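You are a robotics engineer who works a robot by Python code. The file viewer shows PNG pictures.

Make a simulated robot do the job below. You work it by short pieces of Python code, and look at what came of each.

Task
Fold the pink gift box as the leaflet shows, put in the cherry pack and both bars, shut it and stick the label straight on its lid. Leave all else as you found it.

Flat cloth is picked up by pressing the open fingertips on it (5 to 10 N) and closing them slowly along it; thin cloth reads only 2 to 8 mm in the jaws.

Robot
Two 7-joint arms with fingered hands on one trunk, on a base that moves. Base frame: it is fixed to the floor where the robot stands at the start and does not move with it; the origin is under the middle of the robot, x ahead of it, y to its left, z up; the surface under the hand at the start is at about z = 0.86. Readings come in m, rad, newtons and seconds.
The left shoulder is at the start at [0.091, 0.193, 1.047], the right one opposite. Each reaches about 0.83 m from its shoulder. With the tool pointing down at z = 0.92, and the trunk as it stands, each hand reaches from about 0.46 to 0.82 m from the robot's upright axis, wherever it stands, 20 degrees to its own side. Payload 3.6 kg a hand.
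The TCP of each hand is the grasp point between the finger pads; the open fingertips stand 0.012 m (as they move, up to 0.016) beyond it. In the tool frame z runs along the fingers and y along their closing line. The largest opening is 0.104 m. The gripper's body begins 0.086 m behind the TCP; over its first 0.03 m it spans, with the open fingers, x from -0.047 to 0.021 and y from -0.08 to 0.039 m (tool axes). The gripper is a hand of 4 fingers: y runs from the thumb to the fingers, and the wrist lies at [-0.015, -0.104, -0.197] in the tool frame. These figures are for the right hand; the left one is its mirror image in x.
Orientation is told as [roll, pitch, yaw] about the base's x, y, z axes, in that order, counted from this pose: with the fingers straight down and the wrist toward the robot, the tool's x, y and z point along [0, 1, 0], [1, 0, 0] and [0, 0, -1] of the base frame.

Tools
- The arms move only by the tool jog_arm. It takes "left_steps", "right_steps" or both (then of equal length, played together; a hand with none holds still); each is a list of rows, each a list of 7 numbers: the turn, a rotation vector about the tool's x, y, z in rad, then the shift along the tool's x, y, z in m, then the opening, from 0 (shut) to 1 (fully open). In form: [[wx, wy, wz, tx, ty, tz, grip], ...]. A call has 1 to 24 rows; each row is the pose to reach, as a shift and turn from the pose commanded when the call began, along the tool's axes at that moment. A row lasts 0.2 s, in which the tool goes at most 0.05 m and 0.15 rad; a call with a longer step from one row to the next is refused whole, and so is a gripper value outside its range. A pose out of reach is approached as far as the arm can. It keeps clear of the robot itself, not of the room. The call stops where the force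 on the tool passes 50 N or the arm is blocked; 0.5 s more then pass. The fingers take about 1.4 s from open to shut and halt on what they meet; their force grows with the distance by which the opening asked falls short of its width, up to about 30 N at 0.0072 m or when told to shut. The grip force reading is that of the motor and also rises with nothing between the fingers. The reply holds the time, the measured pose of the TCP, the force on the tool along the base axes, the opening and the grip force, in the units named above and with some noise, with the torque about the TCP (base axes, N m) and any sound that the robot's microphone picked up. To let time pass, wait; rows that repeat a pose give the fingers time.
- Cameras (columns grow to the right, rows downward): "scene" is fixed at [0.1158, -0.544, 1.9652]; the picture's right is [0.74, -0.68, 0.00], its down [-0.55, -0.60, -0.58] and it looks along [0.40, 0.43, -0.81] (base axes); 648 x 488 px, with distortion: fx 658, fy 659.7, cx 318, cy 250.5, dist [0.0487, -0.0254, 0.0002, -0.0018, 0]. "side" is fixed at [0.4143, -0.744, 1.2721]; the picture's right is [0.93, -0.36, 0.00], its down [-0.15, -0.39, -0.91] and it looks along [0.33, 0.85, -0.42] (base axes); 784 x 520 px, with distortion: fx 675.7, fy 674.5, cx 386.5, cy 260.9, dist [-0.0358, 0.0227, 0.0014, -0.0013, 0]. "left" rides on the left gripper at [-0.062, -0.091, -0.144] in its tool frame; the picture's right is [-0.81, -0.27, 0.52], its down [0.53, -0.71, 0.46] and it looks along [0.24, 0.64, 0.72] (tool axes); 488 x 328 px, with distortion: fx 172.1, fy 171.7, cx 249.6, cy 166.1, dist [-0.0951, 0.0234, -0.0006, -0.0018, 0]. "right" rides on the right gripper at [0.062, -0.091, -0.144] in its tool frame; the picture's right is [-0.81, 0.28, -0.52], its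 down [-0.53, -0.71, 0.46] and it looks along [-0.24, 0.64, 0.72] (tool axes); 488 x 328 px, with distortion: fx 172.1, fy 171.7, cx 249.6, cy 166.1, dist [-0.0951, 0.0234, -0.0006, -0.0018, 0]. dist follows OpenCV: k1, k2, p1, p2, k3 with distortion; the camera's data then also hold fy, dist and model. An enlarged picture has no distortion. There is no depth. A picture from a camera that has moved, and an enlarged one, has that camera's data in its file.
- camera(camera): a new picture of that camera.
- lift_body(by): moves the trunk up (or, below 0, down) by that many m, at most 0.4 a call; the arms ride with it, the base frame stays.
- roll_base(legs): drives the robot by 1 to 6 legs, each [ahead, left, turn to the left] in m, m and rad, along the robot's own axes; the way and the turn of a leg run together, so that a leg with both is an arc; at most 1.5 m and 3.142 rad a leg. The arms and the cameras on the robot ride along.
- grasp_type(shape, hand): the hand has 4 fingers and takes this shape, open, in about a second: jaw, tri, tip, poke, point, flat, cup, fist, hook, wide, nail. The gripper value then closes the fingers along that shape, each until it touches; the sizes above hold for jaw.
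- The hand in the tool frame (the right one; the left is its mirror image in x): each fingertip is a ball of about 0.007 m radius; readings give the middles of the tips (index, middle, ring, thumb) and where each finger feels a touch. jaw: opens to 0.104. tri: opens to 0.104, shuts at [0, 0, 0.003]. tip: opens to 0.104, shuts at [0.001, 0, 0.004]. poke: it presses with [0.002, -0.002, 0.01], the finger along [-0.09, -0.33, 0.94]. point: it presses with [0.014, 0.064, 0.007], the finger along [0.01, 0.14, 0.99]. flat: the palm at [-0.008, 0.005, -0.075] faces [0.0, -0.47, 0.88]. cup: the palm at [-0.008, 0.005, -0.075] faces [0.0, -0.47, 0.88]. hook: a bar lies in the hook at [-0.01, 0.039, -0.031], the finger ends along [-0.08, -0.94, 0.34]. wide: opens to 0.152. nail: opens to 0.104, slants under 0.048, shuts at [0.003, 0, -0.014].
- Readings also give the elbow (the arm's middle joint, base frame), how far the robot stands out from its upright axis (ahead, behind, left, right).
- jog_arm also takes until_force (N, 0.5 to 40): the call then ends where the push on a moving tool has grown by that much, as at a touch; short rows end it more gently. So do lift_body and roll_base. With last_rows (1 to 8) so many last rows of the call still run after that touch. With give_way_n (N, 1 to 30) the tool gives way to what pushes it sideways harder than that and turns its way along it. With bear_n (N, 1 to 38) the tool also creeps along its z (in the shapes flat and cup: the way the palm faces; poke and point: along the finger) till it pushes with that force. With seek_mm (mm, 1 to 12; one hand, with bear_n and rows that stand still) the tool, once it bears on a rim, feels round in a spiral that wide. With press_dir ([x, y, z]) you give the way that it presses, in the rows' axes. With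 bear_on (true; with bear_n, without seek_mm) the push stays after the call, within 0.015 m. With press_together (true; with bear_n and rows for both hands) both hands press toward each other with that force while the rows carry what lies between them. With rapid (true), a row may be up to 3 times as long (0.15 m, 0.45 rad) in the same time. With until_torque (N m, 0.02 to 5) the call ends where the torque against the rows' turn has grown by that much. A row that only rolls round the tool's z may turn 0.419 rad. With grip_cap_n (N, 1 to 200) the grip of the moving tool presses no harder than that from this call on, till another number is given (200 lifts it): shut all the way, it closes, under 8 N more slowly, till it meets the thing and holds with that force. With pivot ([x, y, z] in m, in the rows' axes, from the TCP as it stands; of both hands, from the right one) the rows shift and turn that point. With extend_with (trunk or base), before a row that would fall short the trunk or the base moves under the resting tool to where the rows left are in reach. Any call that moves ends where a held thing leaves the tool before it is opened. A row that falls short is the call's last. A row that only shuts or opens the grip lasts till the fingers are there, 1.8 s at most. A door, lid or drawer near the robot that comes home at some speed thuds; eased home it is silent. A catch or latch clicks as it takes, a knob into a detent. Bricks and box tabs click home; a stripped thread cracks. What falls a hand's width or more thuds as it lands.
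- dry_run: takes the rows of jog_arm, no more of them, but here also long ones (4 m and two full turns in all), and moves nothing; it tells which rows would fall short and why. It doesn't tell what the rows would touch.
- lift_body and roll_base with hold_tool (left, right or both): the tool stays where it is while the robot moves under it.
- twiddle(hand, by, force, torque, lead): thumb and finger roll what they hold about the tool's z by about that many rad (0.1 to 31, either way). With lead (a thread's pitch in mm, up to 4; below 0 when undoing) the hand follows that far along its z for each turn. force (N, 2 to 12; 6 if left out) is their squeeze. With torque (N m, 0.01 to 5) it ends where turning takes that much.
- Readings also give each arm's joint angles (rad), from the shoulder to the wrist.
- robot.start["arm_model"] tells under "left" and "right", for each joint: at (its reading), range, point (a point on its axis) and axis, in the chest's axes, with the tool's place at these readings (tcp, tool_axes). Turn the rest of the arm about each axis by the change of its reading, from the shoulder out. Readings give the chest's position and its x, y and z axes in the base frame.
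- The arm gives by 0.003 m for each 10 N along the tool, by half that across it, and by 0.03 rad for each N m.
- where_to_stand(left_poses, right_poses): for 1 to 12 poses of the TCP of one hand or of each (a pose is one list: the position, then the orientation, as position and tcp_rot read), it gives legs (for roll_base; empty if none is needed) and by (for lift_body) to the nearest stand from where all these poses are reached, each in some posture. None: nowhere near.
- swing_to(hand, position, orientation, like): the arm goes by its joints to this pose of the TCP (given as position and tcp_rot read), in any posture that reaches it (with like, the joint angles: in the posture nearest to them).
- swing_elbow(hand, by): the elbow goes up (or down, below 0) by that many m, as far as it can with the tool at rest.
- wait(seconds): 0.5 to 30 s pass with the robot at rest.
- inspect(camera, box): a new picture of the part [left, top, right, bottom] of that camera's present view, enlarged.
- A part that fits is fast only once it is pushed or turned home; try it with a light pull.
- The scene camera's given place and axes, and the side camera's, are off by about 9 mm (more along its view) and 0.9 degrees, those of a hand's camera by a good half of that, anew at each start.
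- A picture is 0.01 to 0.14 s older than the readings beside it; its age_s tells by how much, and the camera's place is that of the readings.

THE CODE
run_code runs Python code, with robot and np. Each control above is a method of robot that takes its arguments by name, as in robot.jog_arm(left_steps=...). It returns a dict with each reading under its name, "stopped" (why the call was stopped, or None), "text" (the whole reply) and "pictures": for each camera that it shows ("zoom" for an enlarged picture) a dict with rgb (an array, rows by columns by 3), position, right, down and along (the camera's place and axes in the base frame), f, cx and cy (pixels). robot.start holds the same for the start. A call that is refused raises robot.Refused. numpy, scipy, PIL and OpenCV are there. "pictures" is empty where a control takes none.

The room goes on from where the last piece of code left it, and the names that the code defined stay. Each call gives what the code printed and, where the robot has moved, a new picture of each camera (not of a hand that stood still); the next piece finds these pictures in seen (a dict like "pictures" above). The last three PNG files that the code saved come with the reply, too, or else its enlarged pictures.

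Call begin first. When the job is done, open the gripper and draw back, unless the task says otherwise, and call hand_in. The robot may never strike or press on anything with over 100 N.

Request:
begin()

```text
The code runs in /workdir/runs/start0.
t: 0.0
left_position: [0.4337, 0.2655, 1.0491]
left_tcp_rot: [0.0, 0.002, 0.0]
left_contact_force: [0.9, -0.6, -0.3]
left_torque: [0.01, 0.0, -0.04]
left_grip_width: 0.1039
left_grip_force: 0.1
left_shape: jaw
left_fingertips: [[-0.0062, 0.0578, 0.0036], [0.0108, 0.0588, 0.0039], [0.028, 0.0603, -0.0003], [-0.0002, -0.0596, 0.0016]]
left_joint angles: [1.951, 1.091, -0.457, 2.21, 1.428, -2.011, 0.871]
left_elbow: [0.2481, 0.4614, 1.0326]
right_position: [0.4667, -0.2009, 1.0151]
right_tcp_rot: [0.003, 0.001, 0.001]
right_contact_force: [0.3, -0.3, 0.1]
right_torque: [0.0, 0.0, 0.0]
right_grip_width: 0.1035
right_grip_force: 0.0
right_shape: jaw
right_fingertips: [[0.0056, 0.0582, 0.0029], [-0.0117, 0.0591, 0.0045], [-0.0279, 0.0592, -0.0004], [0.0001, -0.0588, 0.0021]]
right_joint angles: [1.965, 0.904, -0.637, 2.227, -1.88, 2.0, -2.131]
right_elbow: [0.2953, -0.4273, 1.0222]
trunk travel left (down, up): [-0.275, 0.261]
robot x, y, heading: [-0.0045, -0.0001, 0.002]
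stands out: [0.542, 0.288, 0.541, 0.503]
chest position: [0.0741, -0.0012, 1.058]
chest axes: [[0.8142, 0.0, -0.5806], [0.0, 1.0, 0.0], [0.5806, 0.0, 0.8142]]
at 0 s; pictures: scene, right, left, side
```

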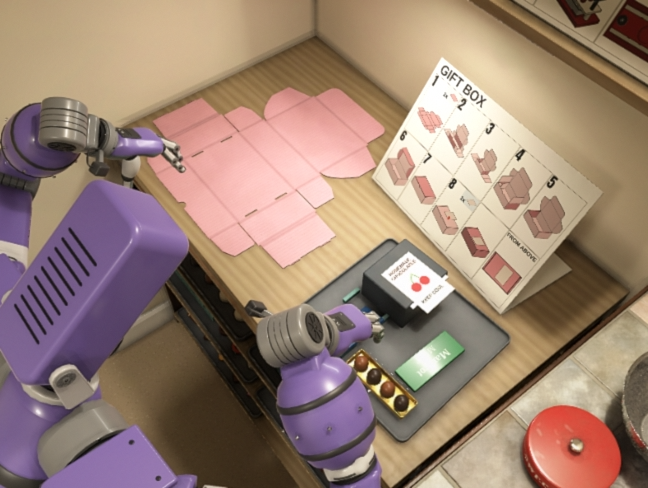

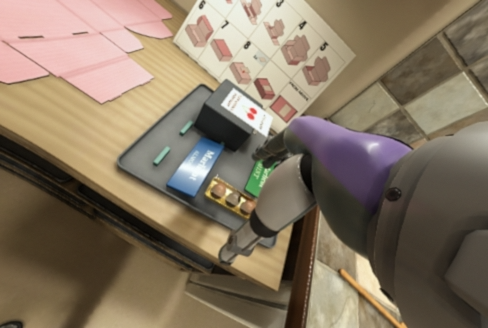

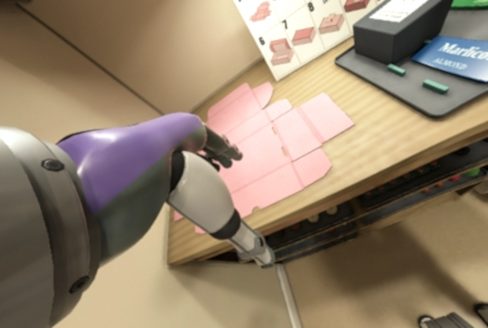

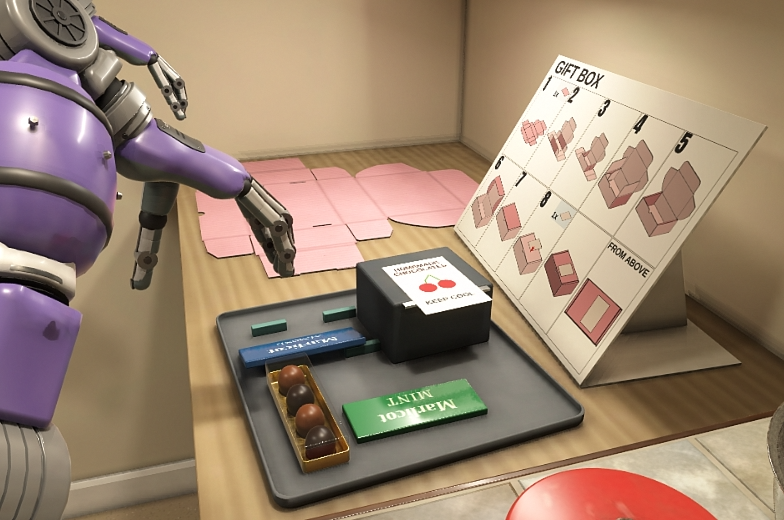

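```python
from PIL import Image
import cv2, time
print(robot.start.keys())
print(robot.start['arm_model'])
def save(p,name):
    Image.fromarray(p['rgb'] if isinstance(p,dict) else p).save(name)
r=robot.inspect(camera='scene',box=[370,50,610,320]); print(r['text']); save(r['pictures']['zoom'],'a.png')
r=robot.inspect(camera='side',box=[450,50,770,390]); save(r['pictures']['zoom'],'b.png')
r=robot.inspect(camera='scene',box=[130,70,400,280]); save(r['pictures']['zoom'],'c.png')
print({k:v for k,v in r['pictures']['zoom'].items() if k!='rgb'}, r['pictures']['zoom']['rgb'].shape)
```

```text
dict_keys(['stopped', 'text', 't', 'left_position', 'left_tcp_rot', 'left_contact_force', 'left_torque', 'left_grip_width', 'left_grip_force', 'left_shape', 'left_fingertips', 'left_joint angles', 'left_elbow', 'right_position', 'right_tcp_rot', 'right_contact_force', 'right_torque', 'right_grip_width', 'right_grip_force', 'right_shape', 'right_fingertips', 'right_joint angles', 'right_elbow', 'trunk travel left (down, up)', 'robot x, y, heading', 'stands out', 'chest position', 'chest axes', 'pictures', 'arm_model'])
{'left': {'at': [1.95128, 1.09066, -0.4578, 2.20959, 1.4282, -2.0101, 0.87092], 'range': [[-1.15192, 2.96706], [-0.40143, 2.56563], [-2.56563, 2.56563], [0.03491, 2.51327], [-2.86234, 2.86234], [-2.00713, 2.00713], [-3.00197, 3.00197]], 'point': [[0.02, 0.1246, 0.0], [0.02, 0.1926, 0.0], [0.0601, 0.2756, 0.0161], [0.1547, 0.4634, 0.082], [0.144, 0.4168, 0.166], [0.0988, 0.2811, 0.2999], [0.1513, 0.2811, 0.2833]], 'axis': [[0.0, -1.0, 0.0], [-0.3713, 0.0, 0.9285], [-0.4289, -0.8869, -0.1715], [0.9028, -0.4143, -0.115], [0.2308, 0.6927, -0.6833], [-0.2308, -0.6432, -0.7301], [-0.9537, 0.0007, 0.3009]], 'slides': [False, False, False, False, False, False, False], 'tcp': [0.2983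, 0.266, 0.1999], 'tool_axes': [[0.001, 1.0, 0.0008], [0.8142, -0.0013, 0.5805], [0.5805, 0.0001, -0.8142]]}, 'right': {'at': [1.96576, 0.90321, -0.6367, 2.22617, -1.88007, 2.00015, -2.13052], 'range': [[-1.15192, 2.96706], [-0.40143, 2.56563], [-2.56563, 2.56563], [0.03491, 2.51327], [-2.86234, 2.86234], [-2.00713, 2.00713], [-3.00197, 3.00197]], 'point': [[0.02, -0.1246, 0.0], [0.02, -0.1926, 0.0], [0.0735, -0.2661, 0.0223], [0.2018, -0.4269, 0.1012], [0.194, -0.3675, 0.1771], [0.1447, -0.2166, 0.2917], [0.1971, -0.2166, 0.2752]], 'axis': [[0.0, -1.0, 0.0], [0.3848, 0.0, -0.923], [0.5714, -0.7853, 0.2382], [-0.8116, -0.4978, 0.3059], [-0.2519, 0.7705, 0.5856], [-0.255, 0.5308, -0.8082], [0.9537, 0.0002, -0.3008]], 'slides': [False, False, False, False, False, False, False], 'tcp': [0.3442, -0.2016, 0.1918], 'tool_axes': [[-0.0002, 1.0, 0.0], [0.8142, 0.0002, 0.5806], [0.5806, 0.0001, -0.8142]]}}
1.82 times; it has an f, cx and cy of its own
{'position': array([ 0.1158, -0.544 ,  1.9652]), 'right': array([ 0.7361, -0.6768,  0.    ]), 'down': array([-0.5491, -0.5973, -0.5846]), 'along': array([ 0.3957,  0.4303, -0.8113]), 'f': 1536.3, 'cx': 446.4, 'cy': 418.9, 'age_s': 0.105} (488, 648, 3)
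at 0 s; pictures: a.png, b.png, c.png
```

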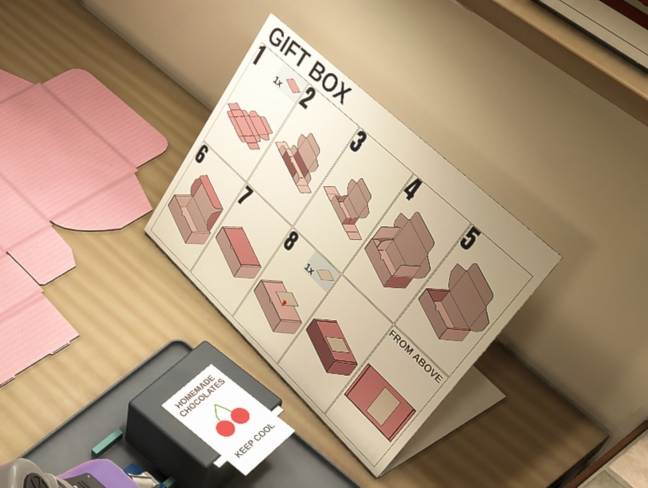

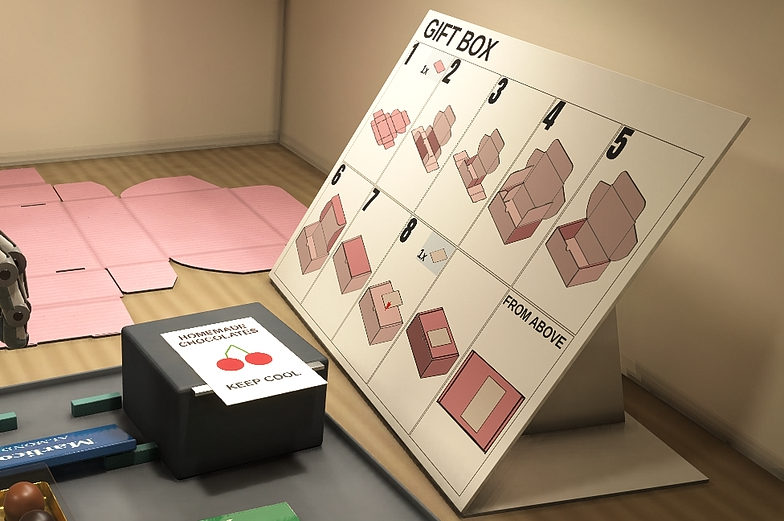

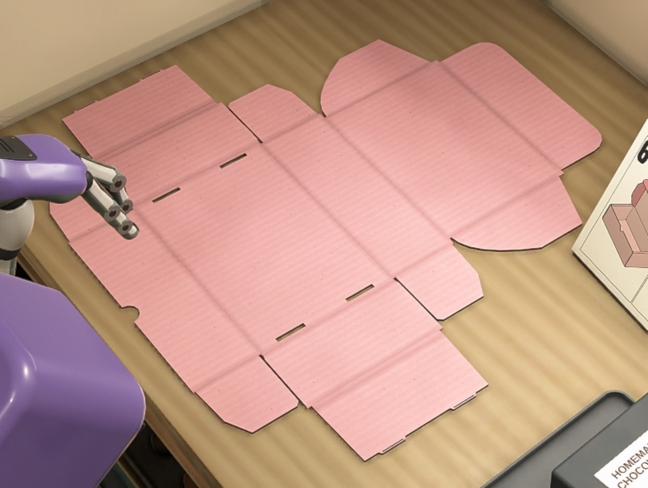

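```python
def zoom(cam,box,name=None):
    r=robot.inspect(camera=cam,box=box); p=r['pictures']['zoom']
    if name: save(p,name)
    return p
a=zoom('scene',[405,80,495,160],'a.png')
b=zoom('scene',[460,140,580,250],'b.png')
c=zoom('scene',[380,135,480,245],'c.png')
```

```text
at 0 s; pictures: a.png, b.png, c.png
```

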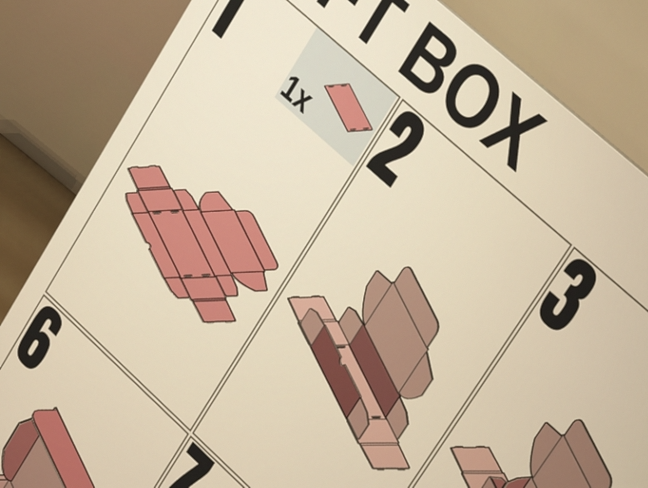

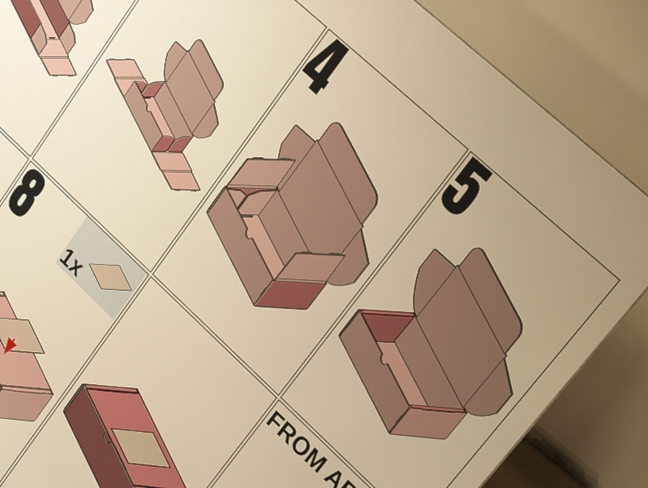

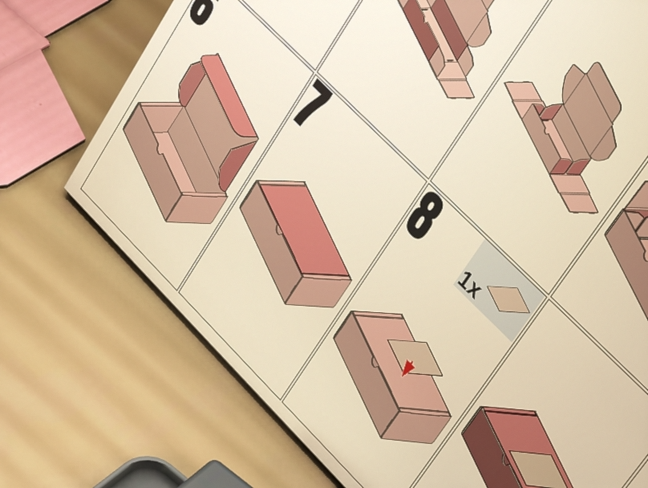

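```python
a=zoom('side',[505,95,625,195],'a.png')
b=zoom('side',[580,130,710,250],'b.png')
c=zoom('side',[460,165,600,300],'c.png')
```

```text
at 0 s; pictures: a.png, b.png, c.png
```

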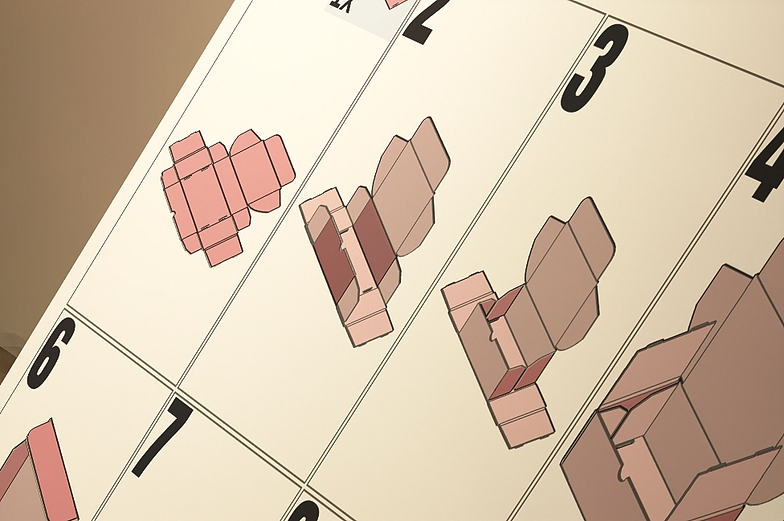

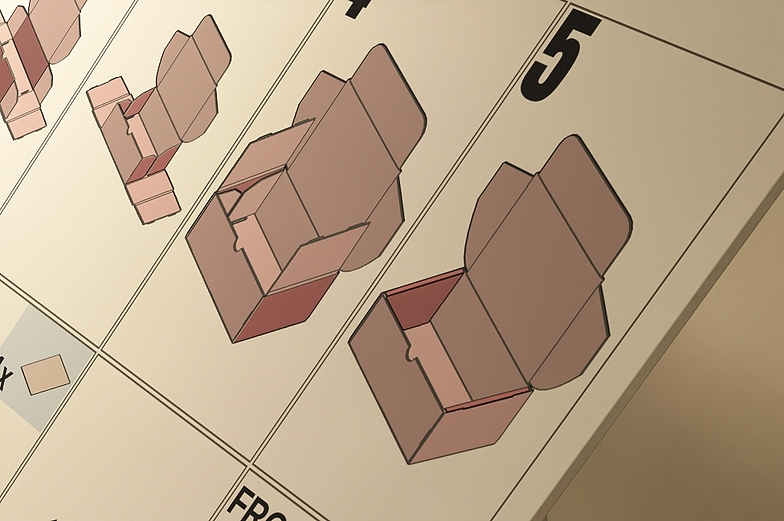

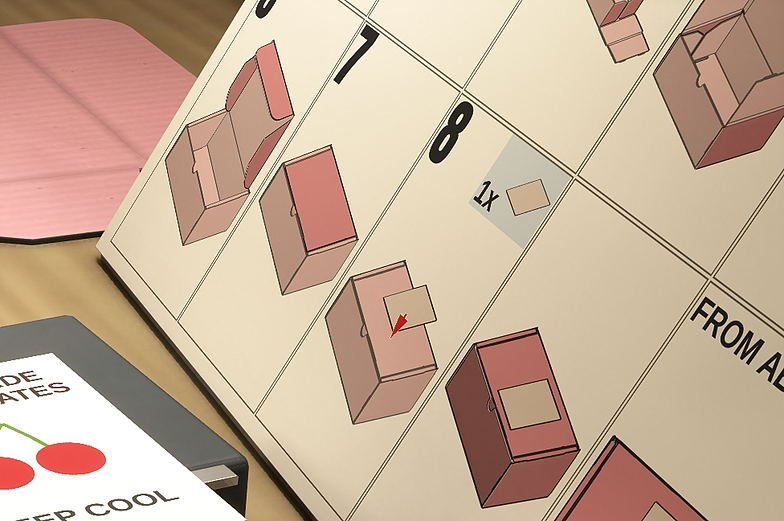

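```python
from scipy.spatial.transform import Rotation as Rot
np.set_printoptions(precision=4,suppress=True,linewidth=160)
def cam(c):
    return robot.camera(camera=c)['pictures'][c]
def Kd(p):
    K=np.array([[p['f'],0,p['cx']],[0,p.get('fy',p['f']),p['cy']],[0,0,1.]])
    d=np.array(p.get('dist',[0,0,0,0,0]),float)
    return K,d
def Rc(p):
    return np.array([p['right'],p['down'],p['along']],float)
def proj(p,X):
    X=np.atleast_2d(np.array(X,float)); K,d=Kd(p)
    Y=(X-np.array(p['position']))@Rc(p).T
    x=Y[:,0]/Y[:,2]; y=Y[:,1]/Y[:,2]
    r2=x*x+y*y; k=1+d[0]*r2+d[1]*r2*r2+d[4]*r2**3
    xd=x*k+2*d[2]*x*y+d[3]*(r2+2*x*x); yd=y*k+d[2]*(r2+2*y*y)+2*d[3]*x*y
    return np.stack([K[0,0]*xd+K[0,2],K[1,1]*yd+K[1,2]],1)
def ray(p,uv):
    K,d=Kd(p)
    n=cv2.undistortPointsIter(np.array(uv,float).reshape(-1,1,2),K,d,None,None,(cv2.TERM_CRITERIA_COUNT,100,0)).reshape(-1,2)
    v=np.c_[n,np.ones(len(n))]@Rc(p)
    return v/np.linalg.norm(v,axis=1,keepdims=True)
def onz(p,uv,z):
    v=ray(p,uv); o=np.array(p['position'])
    return o+v*((z-o[2])/v[:,2])[:,None]
def tri(*pairs):
    A=np.zeros((3,3));b=np.zeros(3);L=[]
    for p,uv in pairs:
        v=ray(p,uv)[0];o=np.array(p['position']);M=np.eye(3)-np.outer(v,v);A+=M;b+=M@o;L.append((M,o))
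    X=np.linalg.solve(A,b)
    return X,[round(float(np.linalg.norm(M@(X-o))),4) for M,o in L]
def topview(p,z,xr,yr,res=0.0006,grid=0.05):
    xs=np.arange(xr[1],xr[0],-res); ys=np.arange(yr[1],yr[0],-res)
    XX,YY=np.meshgrid(xs,ys,indexing='ij')
    uv=proj(p,np.c_[XX.ravel(),YY.ravel(),np.full(XX.size,z)]).astype(np.float32)
    im=cv2.remap(p['rgb'],uv[:,0].reshape(XX.shape),uv[:,1].reshape(XX.shape),cv2.INTER_CUBIC).copy()
    if grid:
        for x in np.arange(np.ceil(xr[0]/grid)*grid,xr[1],grid):
            r=int(round((xr[1]-x)/res)); cv2.line(im,(0,r),(12,r),(0,0,255),1); cv2.putText(im,'%.2f'%x,(14,r+4),0,0.4,(0,0,255),1)
            for y in np.arange(np.ceil(yr[0]/grid)*grid,yr[1],grid):
                c=int(round((yr[1]-y)/res)); cv2.drawMarker(im,(c,r),(0,0,255),cv2.MARKER_CROSS,5,1)
        for y in np.arange(np.ceil(yr[0]/grid)*grid,yr[1],grid):
            c=int(round((yr[1]-y)/res)); cv2.line(im,(c,0),(c,12),(0,0,255),1); cv2.putText(im,'%.2f'%y,(c-14,24),0,0.4,(0,0,255),1)
    return im
S0=robot.start['pictures']
print({k:v for k,v in S0['scene'].items() if k!='rgb'})
print({k:v for k,v in S0['left'].items() if k!='rgb'})
zs=zoom('scene',[130,70,400,280]); zd=zoom('side',[180,130,500,300],'b.png')
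save(topview(zs,0.86,(0.38,0.9),(0.0,0.55)),'a.png')
save(topview(S0['scene'],0.86,(0.3,0.95),(-0.45,0.6),res=0.001),'c.png')
```

```text
{'position': array([ 0.1158, -0.544 ,  1.9652]), 'right': array([ 0.7361, -0.6768,  0.    ]), 'down': array([-0.5491, -0.5973, -0.5846]), 'along': array([ 0.3957,  0.4303, -0.8113]), 'f': 658.0, 'cx': 318.0, 'cy': 250.5, 'fy': 659.7, 'dist': array([ 0.0487, -0.0254,  0.0002, -0.0018,  0.    ]), 'model': 'radial', 'age_s': 0.105}
{'position': array([0.3416, 0.2037, 1.1928]), 'right': array([-0.2771, -0.8097, -0.5173]), 'down': array([-0.7122,  0.5344, -0.455 ]), 'along': array([ 0.6448,  0.2423, -0.7249]), 'f': 172.1, 'cx': 249.6, 'cy': 166.1, 'fy': 171.7, 'dist': array([-0.0951,  0.0234, -0.0006, -0.0018,  0.    ]), 'model': 'radial', 'age_s': 0.033}
at 0 s; pictures: b.png, a.png, c.png
```

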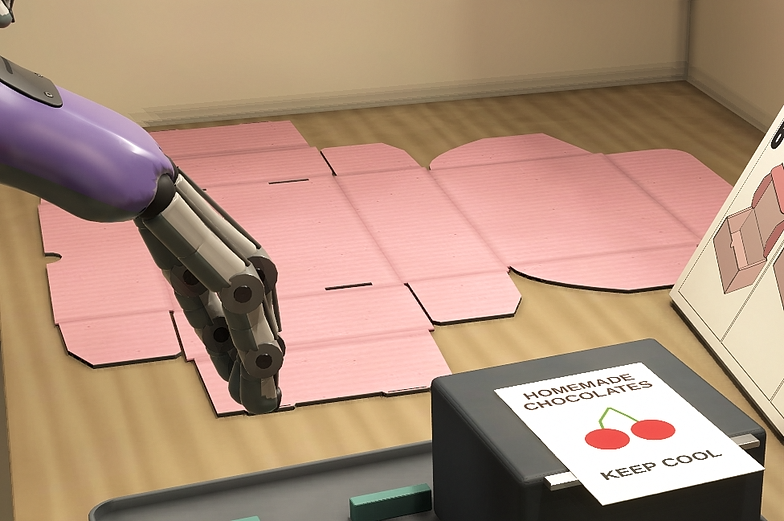

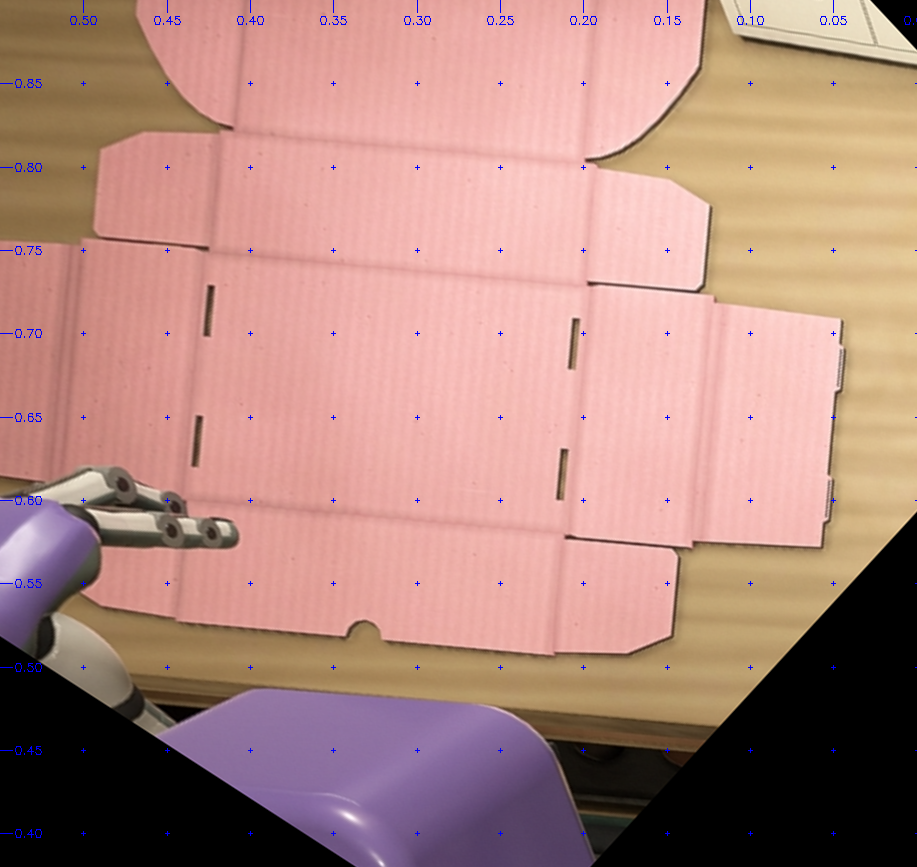

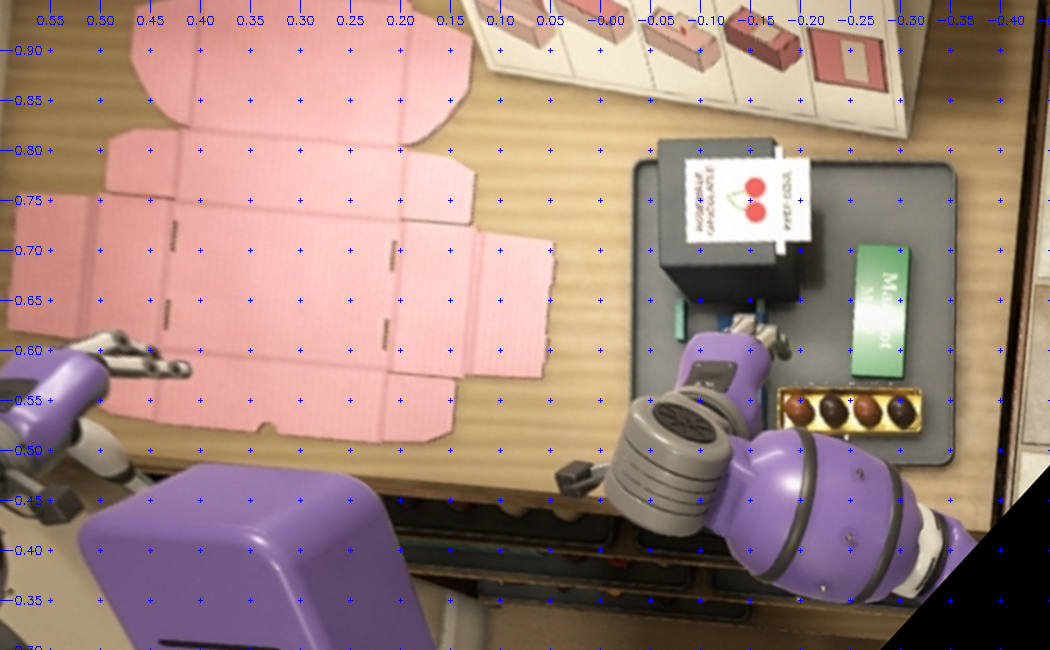

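```python
# leaflet corners in scene and side
sc=[(442,57),(603,193),(503,312),(372,177)]
sd=[(558,55),(767,123),(581,387),(455,230)]
LC=[]
for a,b in zip(sc,sd):
    X,e=tri((S0['scene'],a),(S0['side'],b)); print(X,e); LC.append(X)
def rect_leaf(camn,pts,parts):
    P0=S0[camn]; W,H=1400,950
    out=np.zeros((H,W,3),np.uint8)
    K,d=Kd(P0)
    n=cv2.undistortPoints(np.array(pts,float).reshape(-1,1,2),K,d).reshape(-1,2)
    Hm=cv2.getPerspectiveTransform(np.float32([[0,0],[W,0],[W,H],[0,H]]),np.float32(n))
    gx,gy=np.meshgrid(np.arange(W),np.arange(H))
    q=cv2.perspectiveTransform(np.stack([gx,gy],-1).astype(np.float32),Hm)
    X=np.array(P0['position'])+np.c_[q.reshape(-1,2),np.ones(W*H)]@Rc(P0)
    for b in parts:
        z=zoom(camn,b); uv=proj(z,X).astype(np.float32).reshape(H,W,2)
        im=cv2.remap(z['rgb'],uv[...,0],uv[...,1],cv2.INTER_CUBIC)
        h,w=z['rgb'].shape[:2]
        m=(uv[...,0]>2)&(uv[...,0]<w-3)&(uv[...,1]>2)&(uv[...,1]<h-3)
        out[m]=im[m]
    return out
parts=[[x,y,x+110,y+83] for x in (365,440,510) for y in (50,115,180,240)]
save(rect_leaf('scene',sc,parts),'a.png')
zoom('side',[210,240,590,510],'b.png');
```

```text
[0.9961 0.0698 1.1429] [0.0085, 0.0085]
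[ 0.9321 -0.3341  1.1411] [0.0066, 0.0066]
[ 0.791  -0.313   0.8912] [0.0075, 0.0075]
[0.855  0.0917 0.89  ] [0.0052, 0.0052]
at 0 s; pictures: a.png, b.png
```

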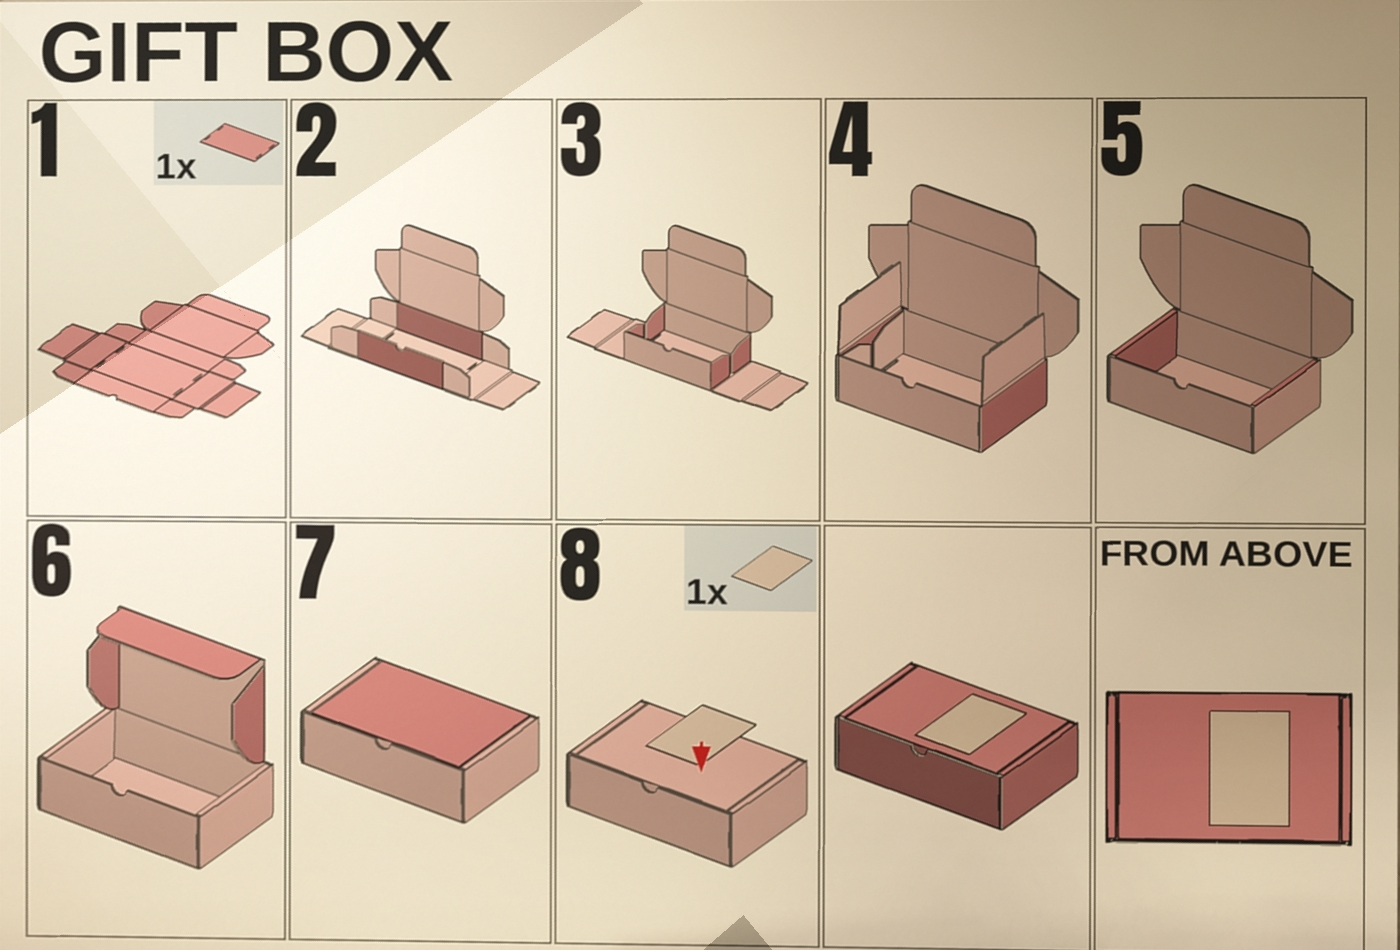

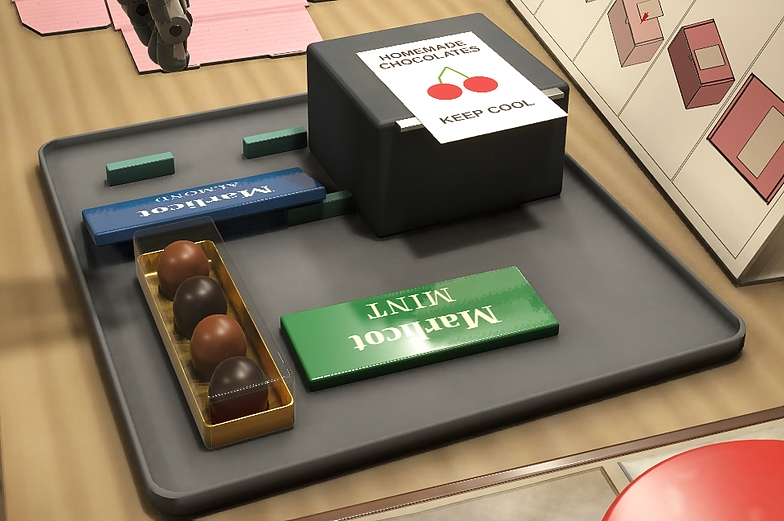

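```python
zoom('side',[290,190,420,280],'a.png');
zoom('side',[185,190,315,280],'b.png');
zoom('side',[365,150,495,240],'c.png');
```

```text
at 0 s; pictures: a.png, b.png, c.png
```

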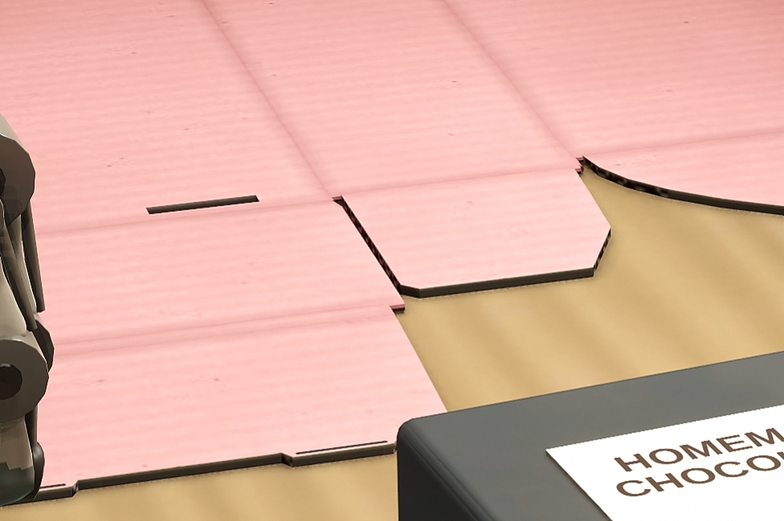

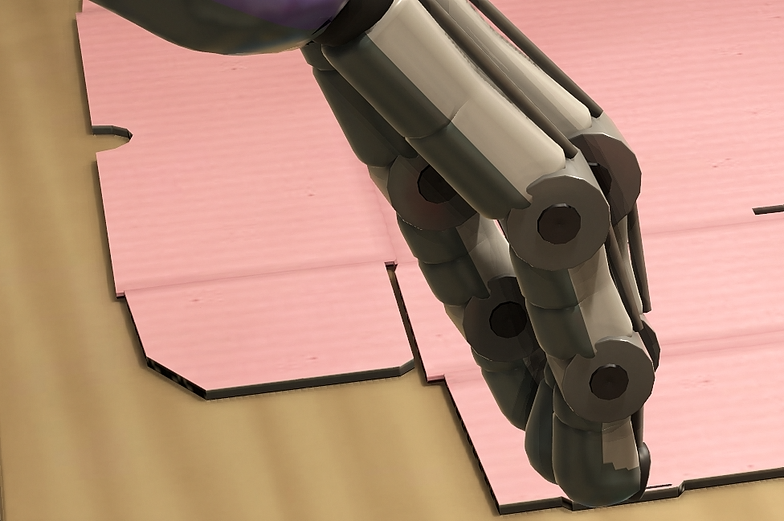

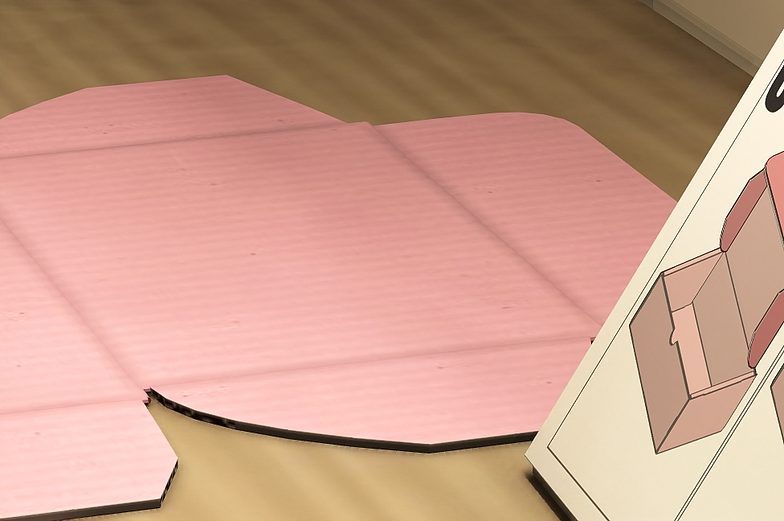

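```python
R0=np.array([[0,1,0],[1,0,0],[0,0,-1.]])
def RM(rpy): return Rot.from_euler('xyz',rpy).as_matrix()@R0
def RPY(R): return Rot.from_matrix(R@R0.T).as_euler('xyz')
def rv(v): return Rot.from_rotvec(v).as_matrix()
D=np.pi/180
class G: pass
G.st=dict(robot.start); G.grip={'left':1.0,'right':1.0}; G.cmd={}
def upd(r):
    for k,v in r.items():
        if k!='pictures': G.st[k]=v
    G.last=r
    return r
def pose(h): return np.array(G.st[h+'_position'],float),RM(G.st[h+'_tcp_rot'])
def tips(h):
    p,R=pose(h); return p+np.array(G.st[h+'_fingertips'])@R.T
def show(*hs):
    s=G.st
    for h in hs or ('left','right'):
        print(h[0].upper(),'p',np.array(s[h+'_position']),'rpy',np.round(np.array(s[h+'_tcp_rot'])/D,1),'F',s[h+'_contact_force'],'T',s[h+'_torque'],'w',s[h+'_grip_width'],'gf',s[h+'_grip_force'],'elb',s[h+'_elbow'],'q',np.round(s[h+'_joint angles'],2))
    ex=[l for l in s['text'].split('\n') if any(w in l.lower() for w in ('sound','touch','stop','short','heard','click','thud','feel'))]
    if s.get('stopped') or ex: print('   >>',s.get('stopped'),ex)
def interp(p0,R0_,wps,step=0.03,rstep=0.12):
    out=[]
    for w in wps:
        p1,R1=np.array(w[0],float),w[1]
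        dr=Rot.from_matrix(R0_.T@R1).as_rotvec()
        n=max(1,int(np.ceil(max(np.linalg.norm(p1-p0)/step,np.linalg.norm(dr)/rstep)-1e-9)))
        for i in range(1,n+1):
            out.append((p0+(p1-p0)*i/n,R0_@rv(dr*i/n),w[2] if len(w)>2 else None))
        p0,R0_=p1,R1
    return out
def rows(h,p0,R,seq):
    o=[];g=G.grip[h]
    for p,Rr,gg in seq:
        if gg is not None: g=gg
        o.append([*map(float,Rot.from_matrix(R.T@Rr).as_rotvec()),*map(float,R.T@(p-p0)),float(g)])
    return o
def base(h,keep):
    if keep and h in G.cmd: return G.cmd[h]
    return pose(h)
def go(h,wps,step=0.03,rstep=0.12,keep=False,quiet=False,**kw):
    """wps: list of (p,R[,grip]) in base frame"""
    p0,R=base(h,keep); seq=interp(p0,R,wps,step,rstep)
    while seq:
        ch,seq=seq[:24],seq[24:]
        rw=rows(h,p0,R,ch)
        r=upd(robot.jog_arm(**{h+'_steps':rw},**kw))
        G.grip[h]=rw[-1][6]
        if r['stopped']:
            G.cmd[h]=pose(h); break
        p0,R=ch[-1][0],ch[-1][1]; G.cmd[h]=(p0,R)
        if np.linalg.norm(pose(h)[0]-p0)>0.015 and 'bear_n' not in kw:
            print('!! off target',pose(h)[0]-p0); G.cmd[h]=pose(h); break
    if not quiet: show(h)
    return r
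def dry(h,wps):
    p0,R=pose(h)
    r=robot.dry_run(**{h+'_steps':rows(h,p0,R,[(np.array(w[0],float),w[1],None) for w in wps])})
    print(r['text']); return r
def grip(h,g,**kw):
    r=upd(robot.jog_arm(**{h+'_steps':[[0,0,0,0,0,0,float(g)]]},**kw)); G.grip[h]=g; return r
def shape(h,s):
    r=upd(robot.grasp_type(shape=s,hand=h)); G.grip[h]=1.0; return r
print('wall',onz(S0['scene'],[(135,119),(225,77),(316,37)],0.86))
print('back',onz(S0['scene'],[(316,37),(400,108),(625,290)],0.86))
print('front',onz(S0['scene'],[(195,252),(245,315),(392,487)],0.86))
print('wall side',onz(S0['side'],[(260,160),(460,141)],0.86), onz(S0['side'],[(80,512),(195,487)],0.0))
r=upd(robot.lift_body(by=0.15)); print(r['text'])
```

```text
wall [[0.5944 0.6249 0.86  ]
 [0.8479 0.6008 0.86  ]
 [1.1279 0.5642 0.86  ]]
back [[ 1.1279  0.5642  0.86  ]
 [ 1.0925  0.2217  0.86  ]
 [ 1.0357 -0.4379  0.86  ]]
front [[ 0.4656  0.211   0.86  ]
 [ 0.4474  0.0248  0.86  ]
 [ 0.422  -0.3905  0.86  ]]
wall side [[0.6705 0.6606 0.86  ]
 [1.1415 0.6461 0.86  ]] [[0.1575 0.7    0.    ]
 [0.4364 0.6856 0.    ]]
t: 2.4
left_position: [0.4349, 0.2673, 1.1961]
left_tcp_rot: [-0.001, 0.002, 0.0]
left_contact_force: [0.1, 1.1, -0.1]
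left_torque: [0.02, -0.01, -0.02]
left_grip_width: 0.1039
left_grip_force: 0.1
left_shape: jaw
left_fingertips: [[-0.0062, 0.0578, 0.0036], [0.0108, 0.0588, 0.0039], [0.028, 0.0603, -0.0003], [-0.0002, -0.0596, 0.0016]]
left_joint angles: [1.806, 1.037, -0.499, 2.122, 1.354, -2.004, 0.813]
left_elbow: [0.2385, 0.454, 1.1786]
right_position: [0.466, -0.2023, 1.163]
right_tcp_rot: [-0.001, 0.005, 0.001]
right_contact_force: [0.4, -0.5, -0.4]
right_torque: [-0.02, -0.01, 0.01]
right_grip_width: 0.1035
right_grip_force: 0.0
right_shape: jaw
right_fingertips: [[0.0056, 0.0582, 0.0029], [-0.0117, 0.0591, 0.0045], [-0.0279, 0.0592, -0.0004], [0.0001, -0.0588, 0.0021]]
right_joint angles: [1.915, 0.929, -0.801, 2.126, -1.881, 1.888, -2.164]
right_elbow: [0.27, -0.4309, 1.1916]
trunk travel left (down, up): [-0.425, 0.111]
robot x, y, heading: [-0.0045, -0.0001, 0.002]
stands out: [0.543, 0.26, 0.532, 0.506]
chest position: [0.0483, -0.0006, 1.2012]
chest axes: [[0.8982, 0.0, -0.4395], [0.0, 1.0, 0.0], [0.4395, 0.0, 0.8982]]
at 2 s; pictures: scene, right, left, side
```

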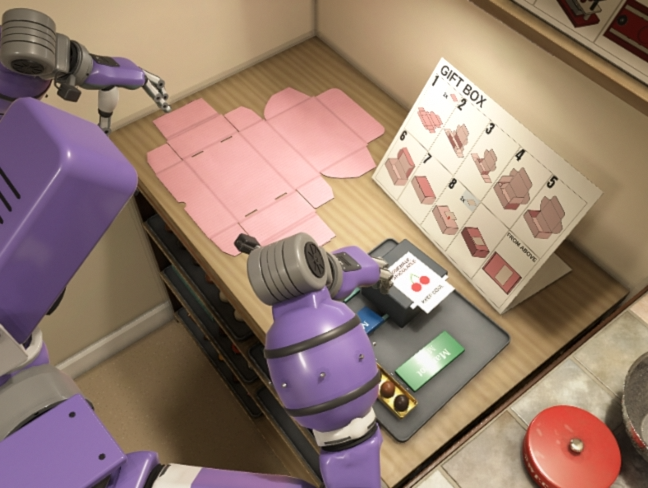

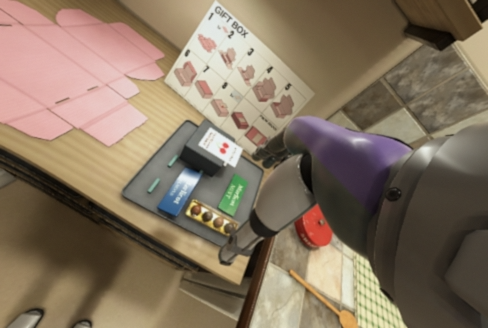

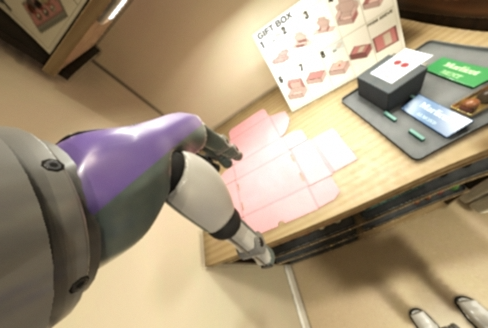

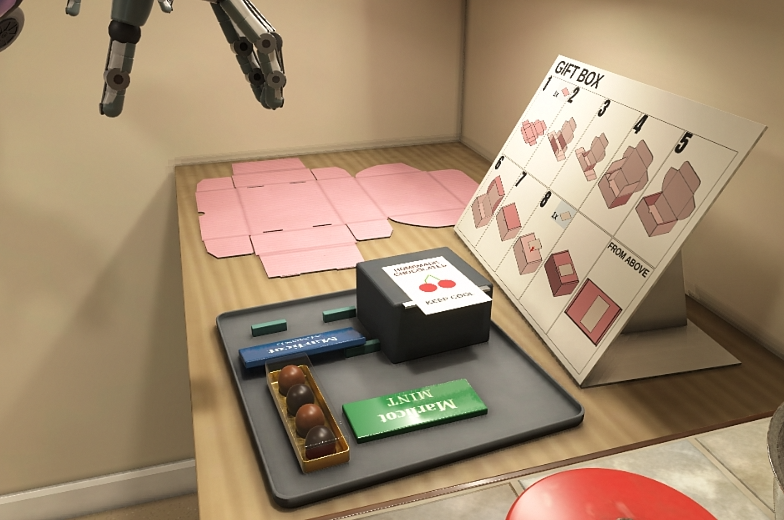

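```python
SIZE={'scene':(648,488),'side':(784,520),'left':(488,328),'right':(488,328)}
def mosaic(c,box,k=4):
    """virtual pinhole picture of box at k times"""
    W,H=SIZE[c]; tw,th=W/k,H/k
    nx=max(1,int(np.ceil((box[2]-box[0])/(tw*0.85)))); ny=max(1,int(np.ceil((box[3]-box[1])/(th*0.85))))
    xs=np.linspace(box[0],box[2]-tw,nx) if nx>1 else [(box[0]+box[2]-tw)/2]
    ys=np.linspace(box[1],box[3]-th,ny) if ny>1 else [(box[1]+box[3]-th)/2]
    T=[]
    for y in ys:
        for x in xs:
            x=min(max(x,0),W-tw); y=min(max(y,0),H-th)
            T.append(zoom(c,[int(x),int(y),int(x+tw),int(y+th)]))
    f=np.mean([t['f'] for t in T])
    lo=np.min([[-t['cx']/t['f'],-t['cy']/t['f']] for t in T],0); hi=np.max([[(W-t['cx'])/t['f'],(H-t['cy'])/t['f']] for t in T],0)
    w,h=np.ceil((hi-lo)*f).astype(int); out=np.zeros((h,w,3),np.uint8)
    P=dict(T[0]); P.update(f=f,cx=-lo[0]*f,cy=-lo[1]*f)
    for key in ('position','right','down','along'): P[key]=np.mean([t[key] for t in T],0)
    for t in T:
        s=f/t['f']; M=np.array([[s,0,P['cx']-s*t['cx']],[0,s,P['cy']-s*t['cy']]])
        im=cv2.warpAffine(t['rgb'],M,(w,h),flags=cv2.INTER_CUBIC,borderMode=cv2.BORDER_REPLICATE)
        m=cv2.warpAffine(np.ones((H,W),np.uint8),M,(w,h),flags=cv2.INTER_NEAREST)>0
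        out[m]=im[m]
    P['rgb']=out; P['cam']=c
    if c in ('left','right'): P['tool']=pose(c)
    return P
t0=time.time()
Msc=mosaic('scene',[135,75,395,280],4); save(Msc,'a.png')
Msd=mosaic('side',[185,145,490,290],4); save(Msd,'b.png')
print(time.time()-t0, Msc['rgb'].shape, Msd['rgb'].shape)
save(topview(Msc,0.863,(0.47,1.07),(0.02,0.63),res=0.0005),'c.png')
```

```text
9.025404453277588 (820, 1040, 3) (581, 1220, 3)
at 2 s; pictures: a.png, b.png, c.png
```

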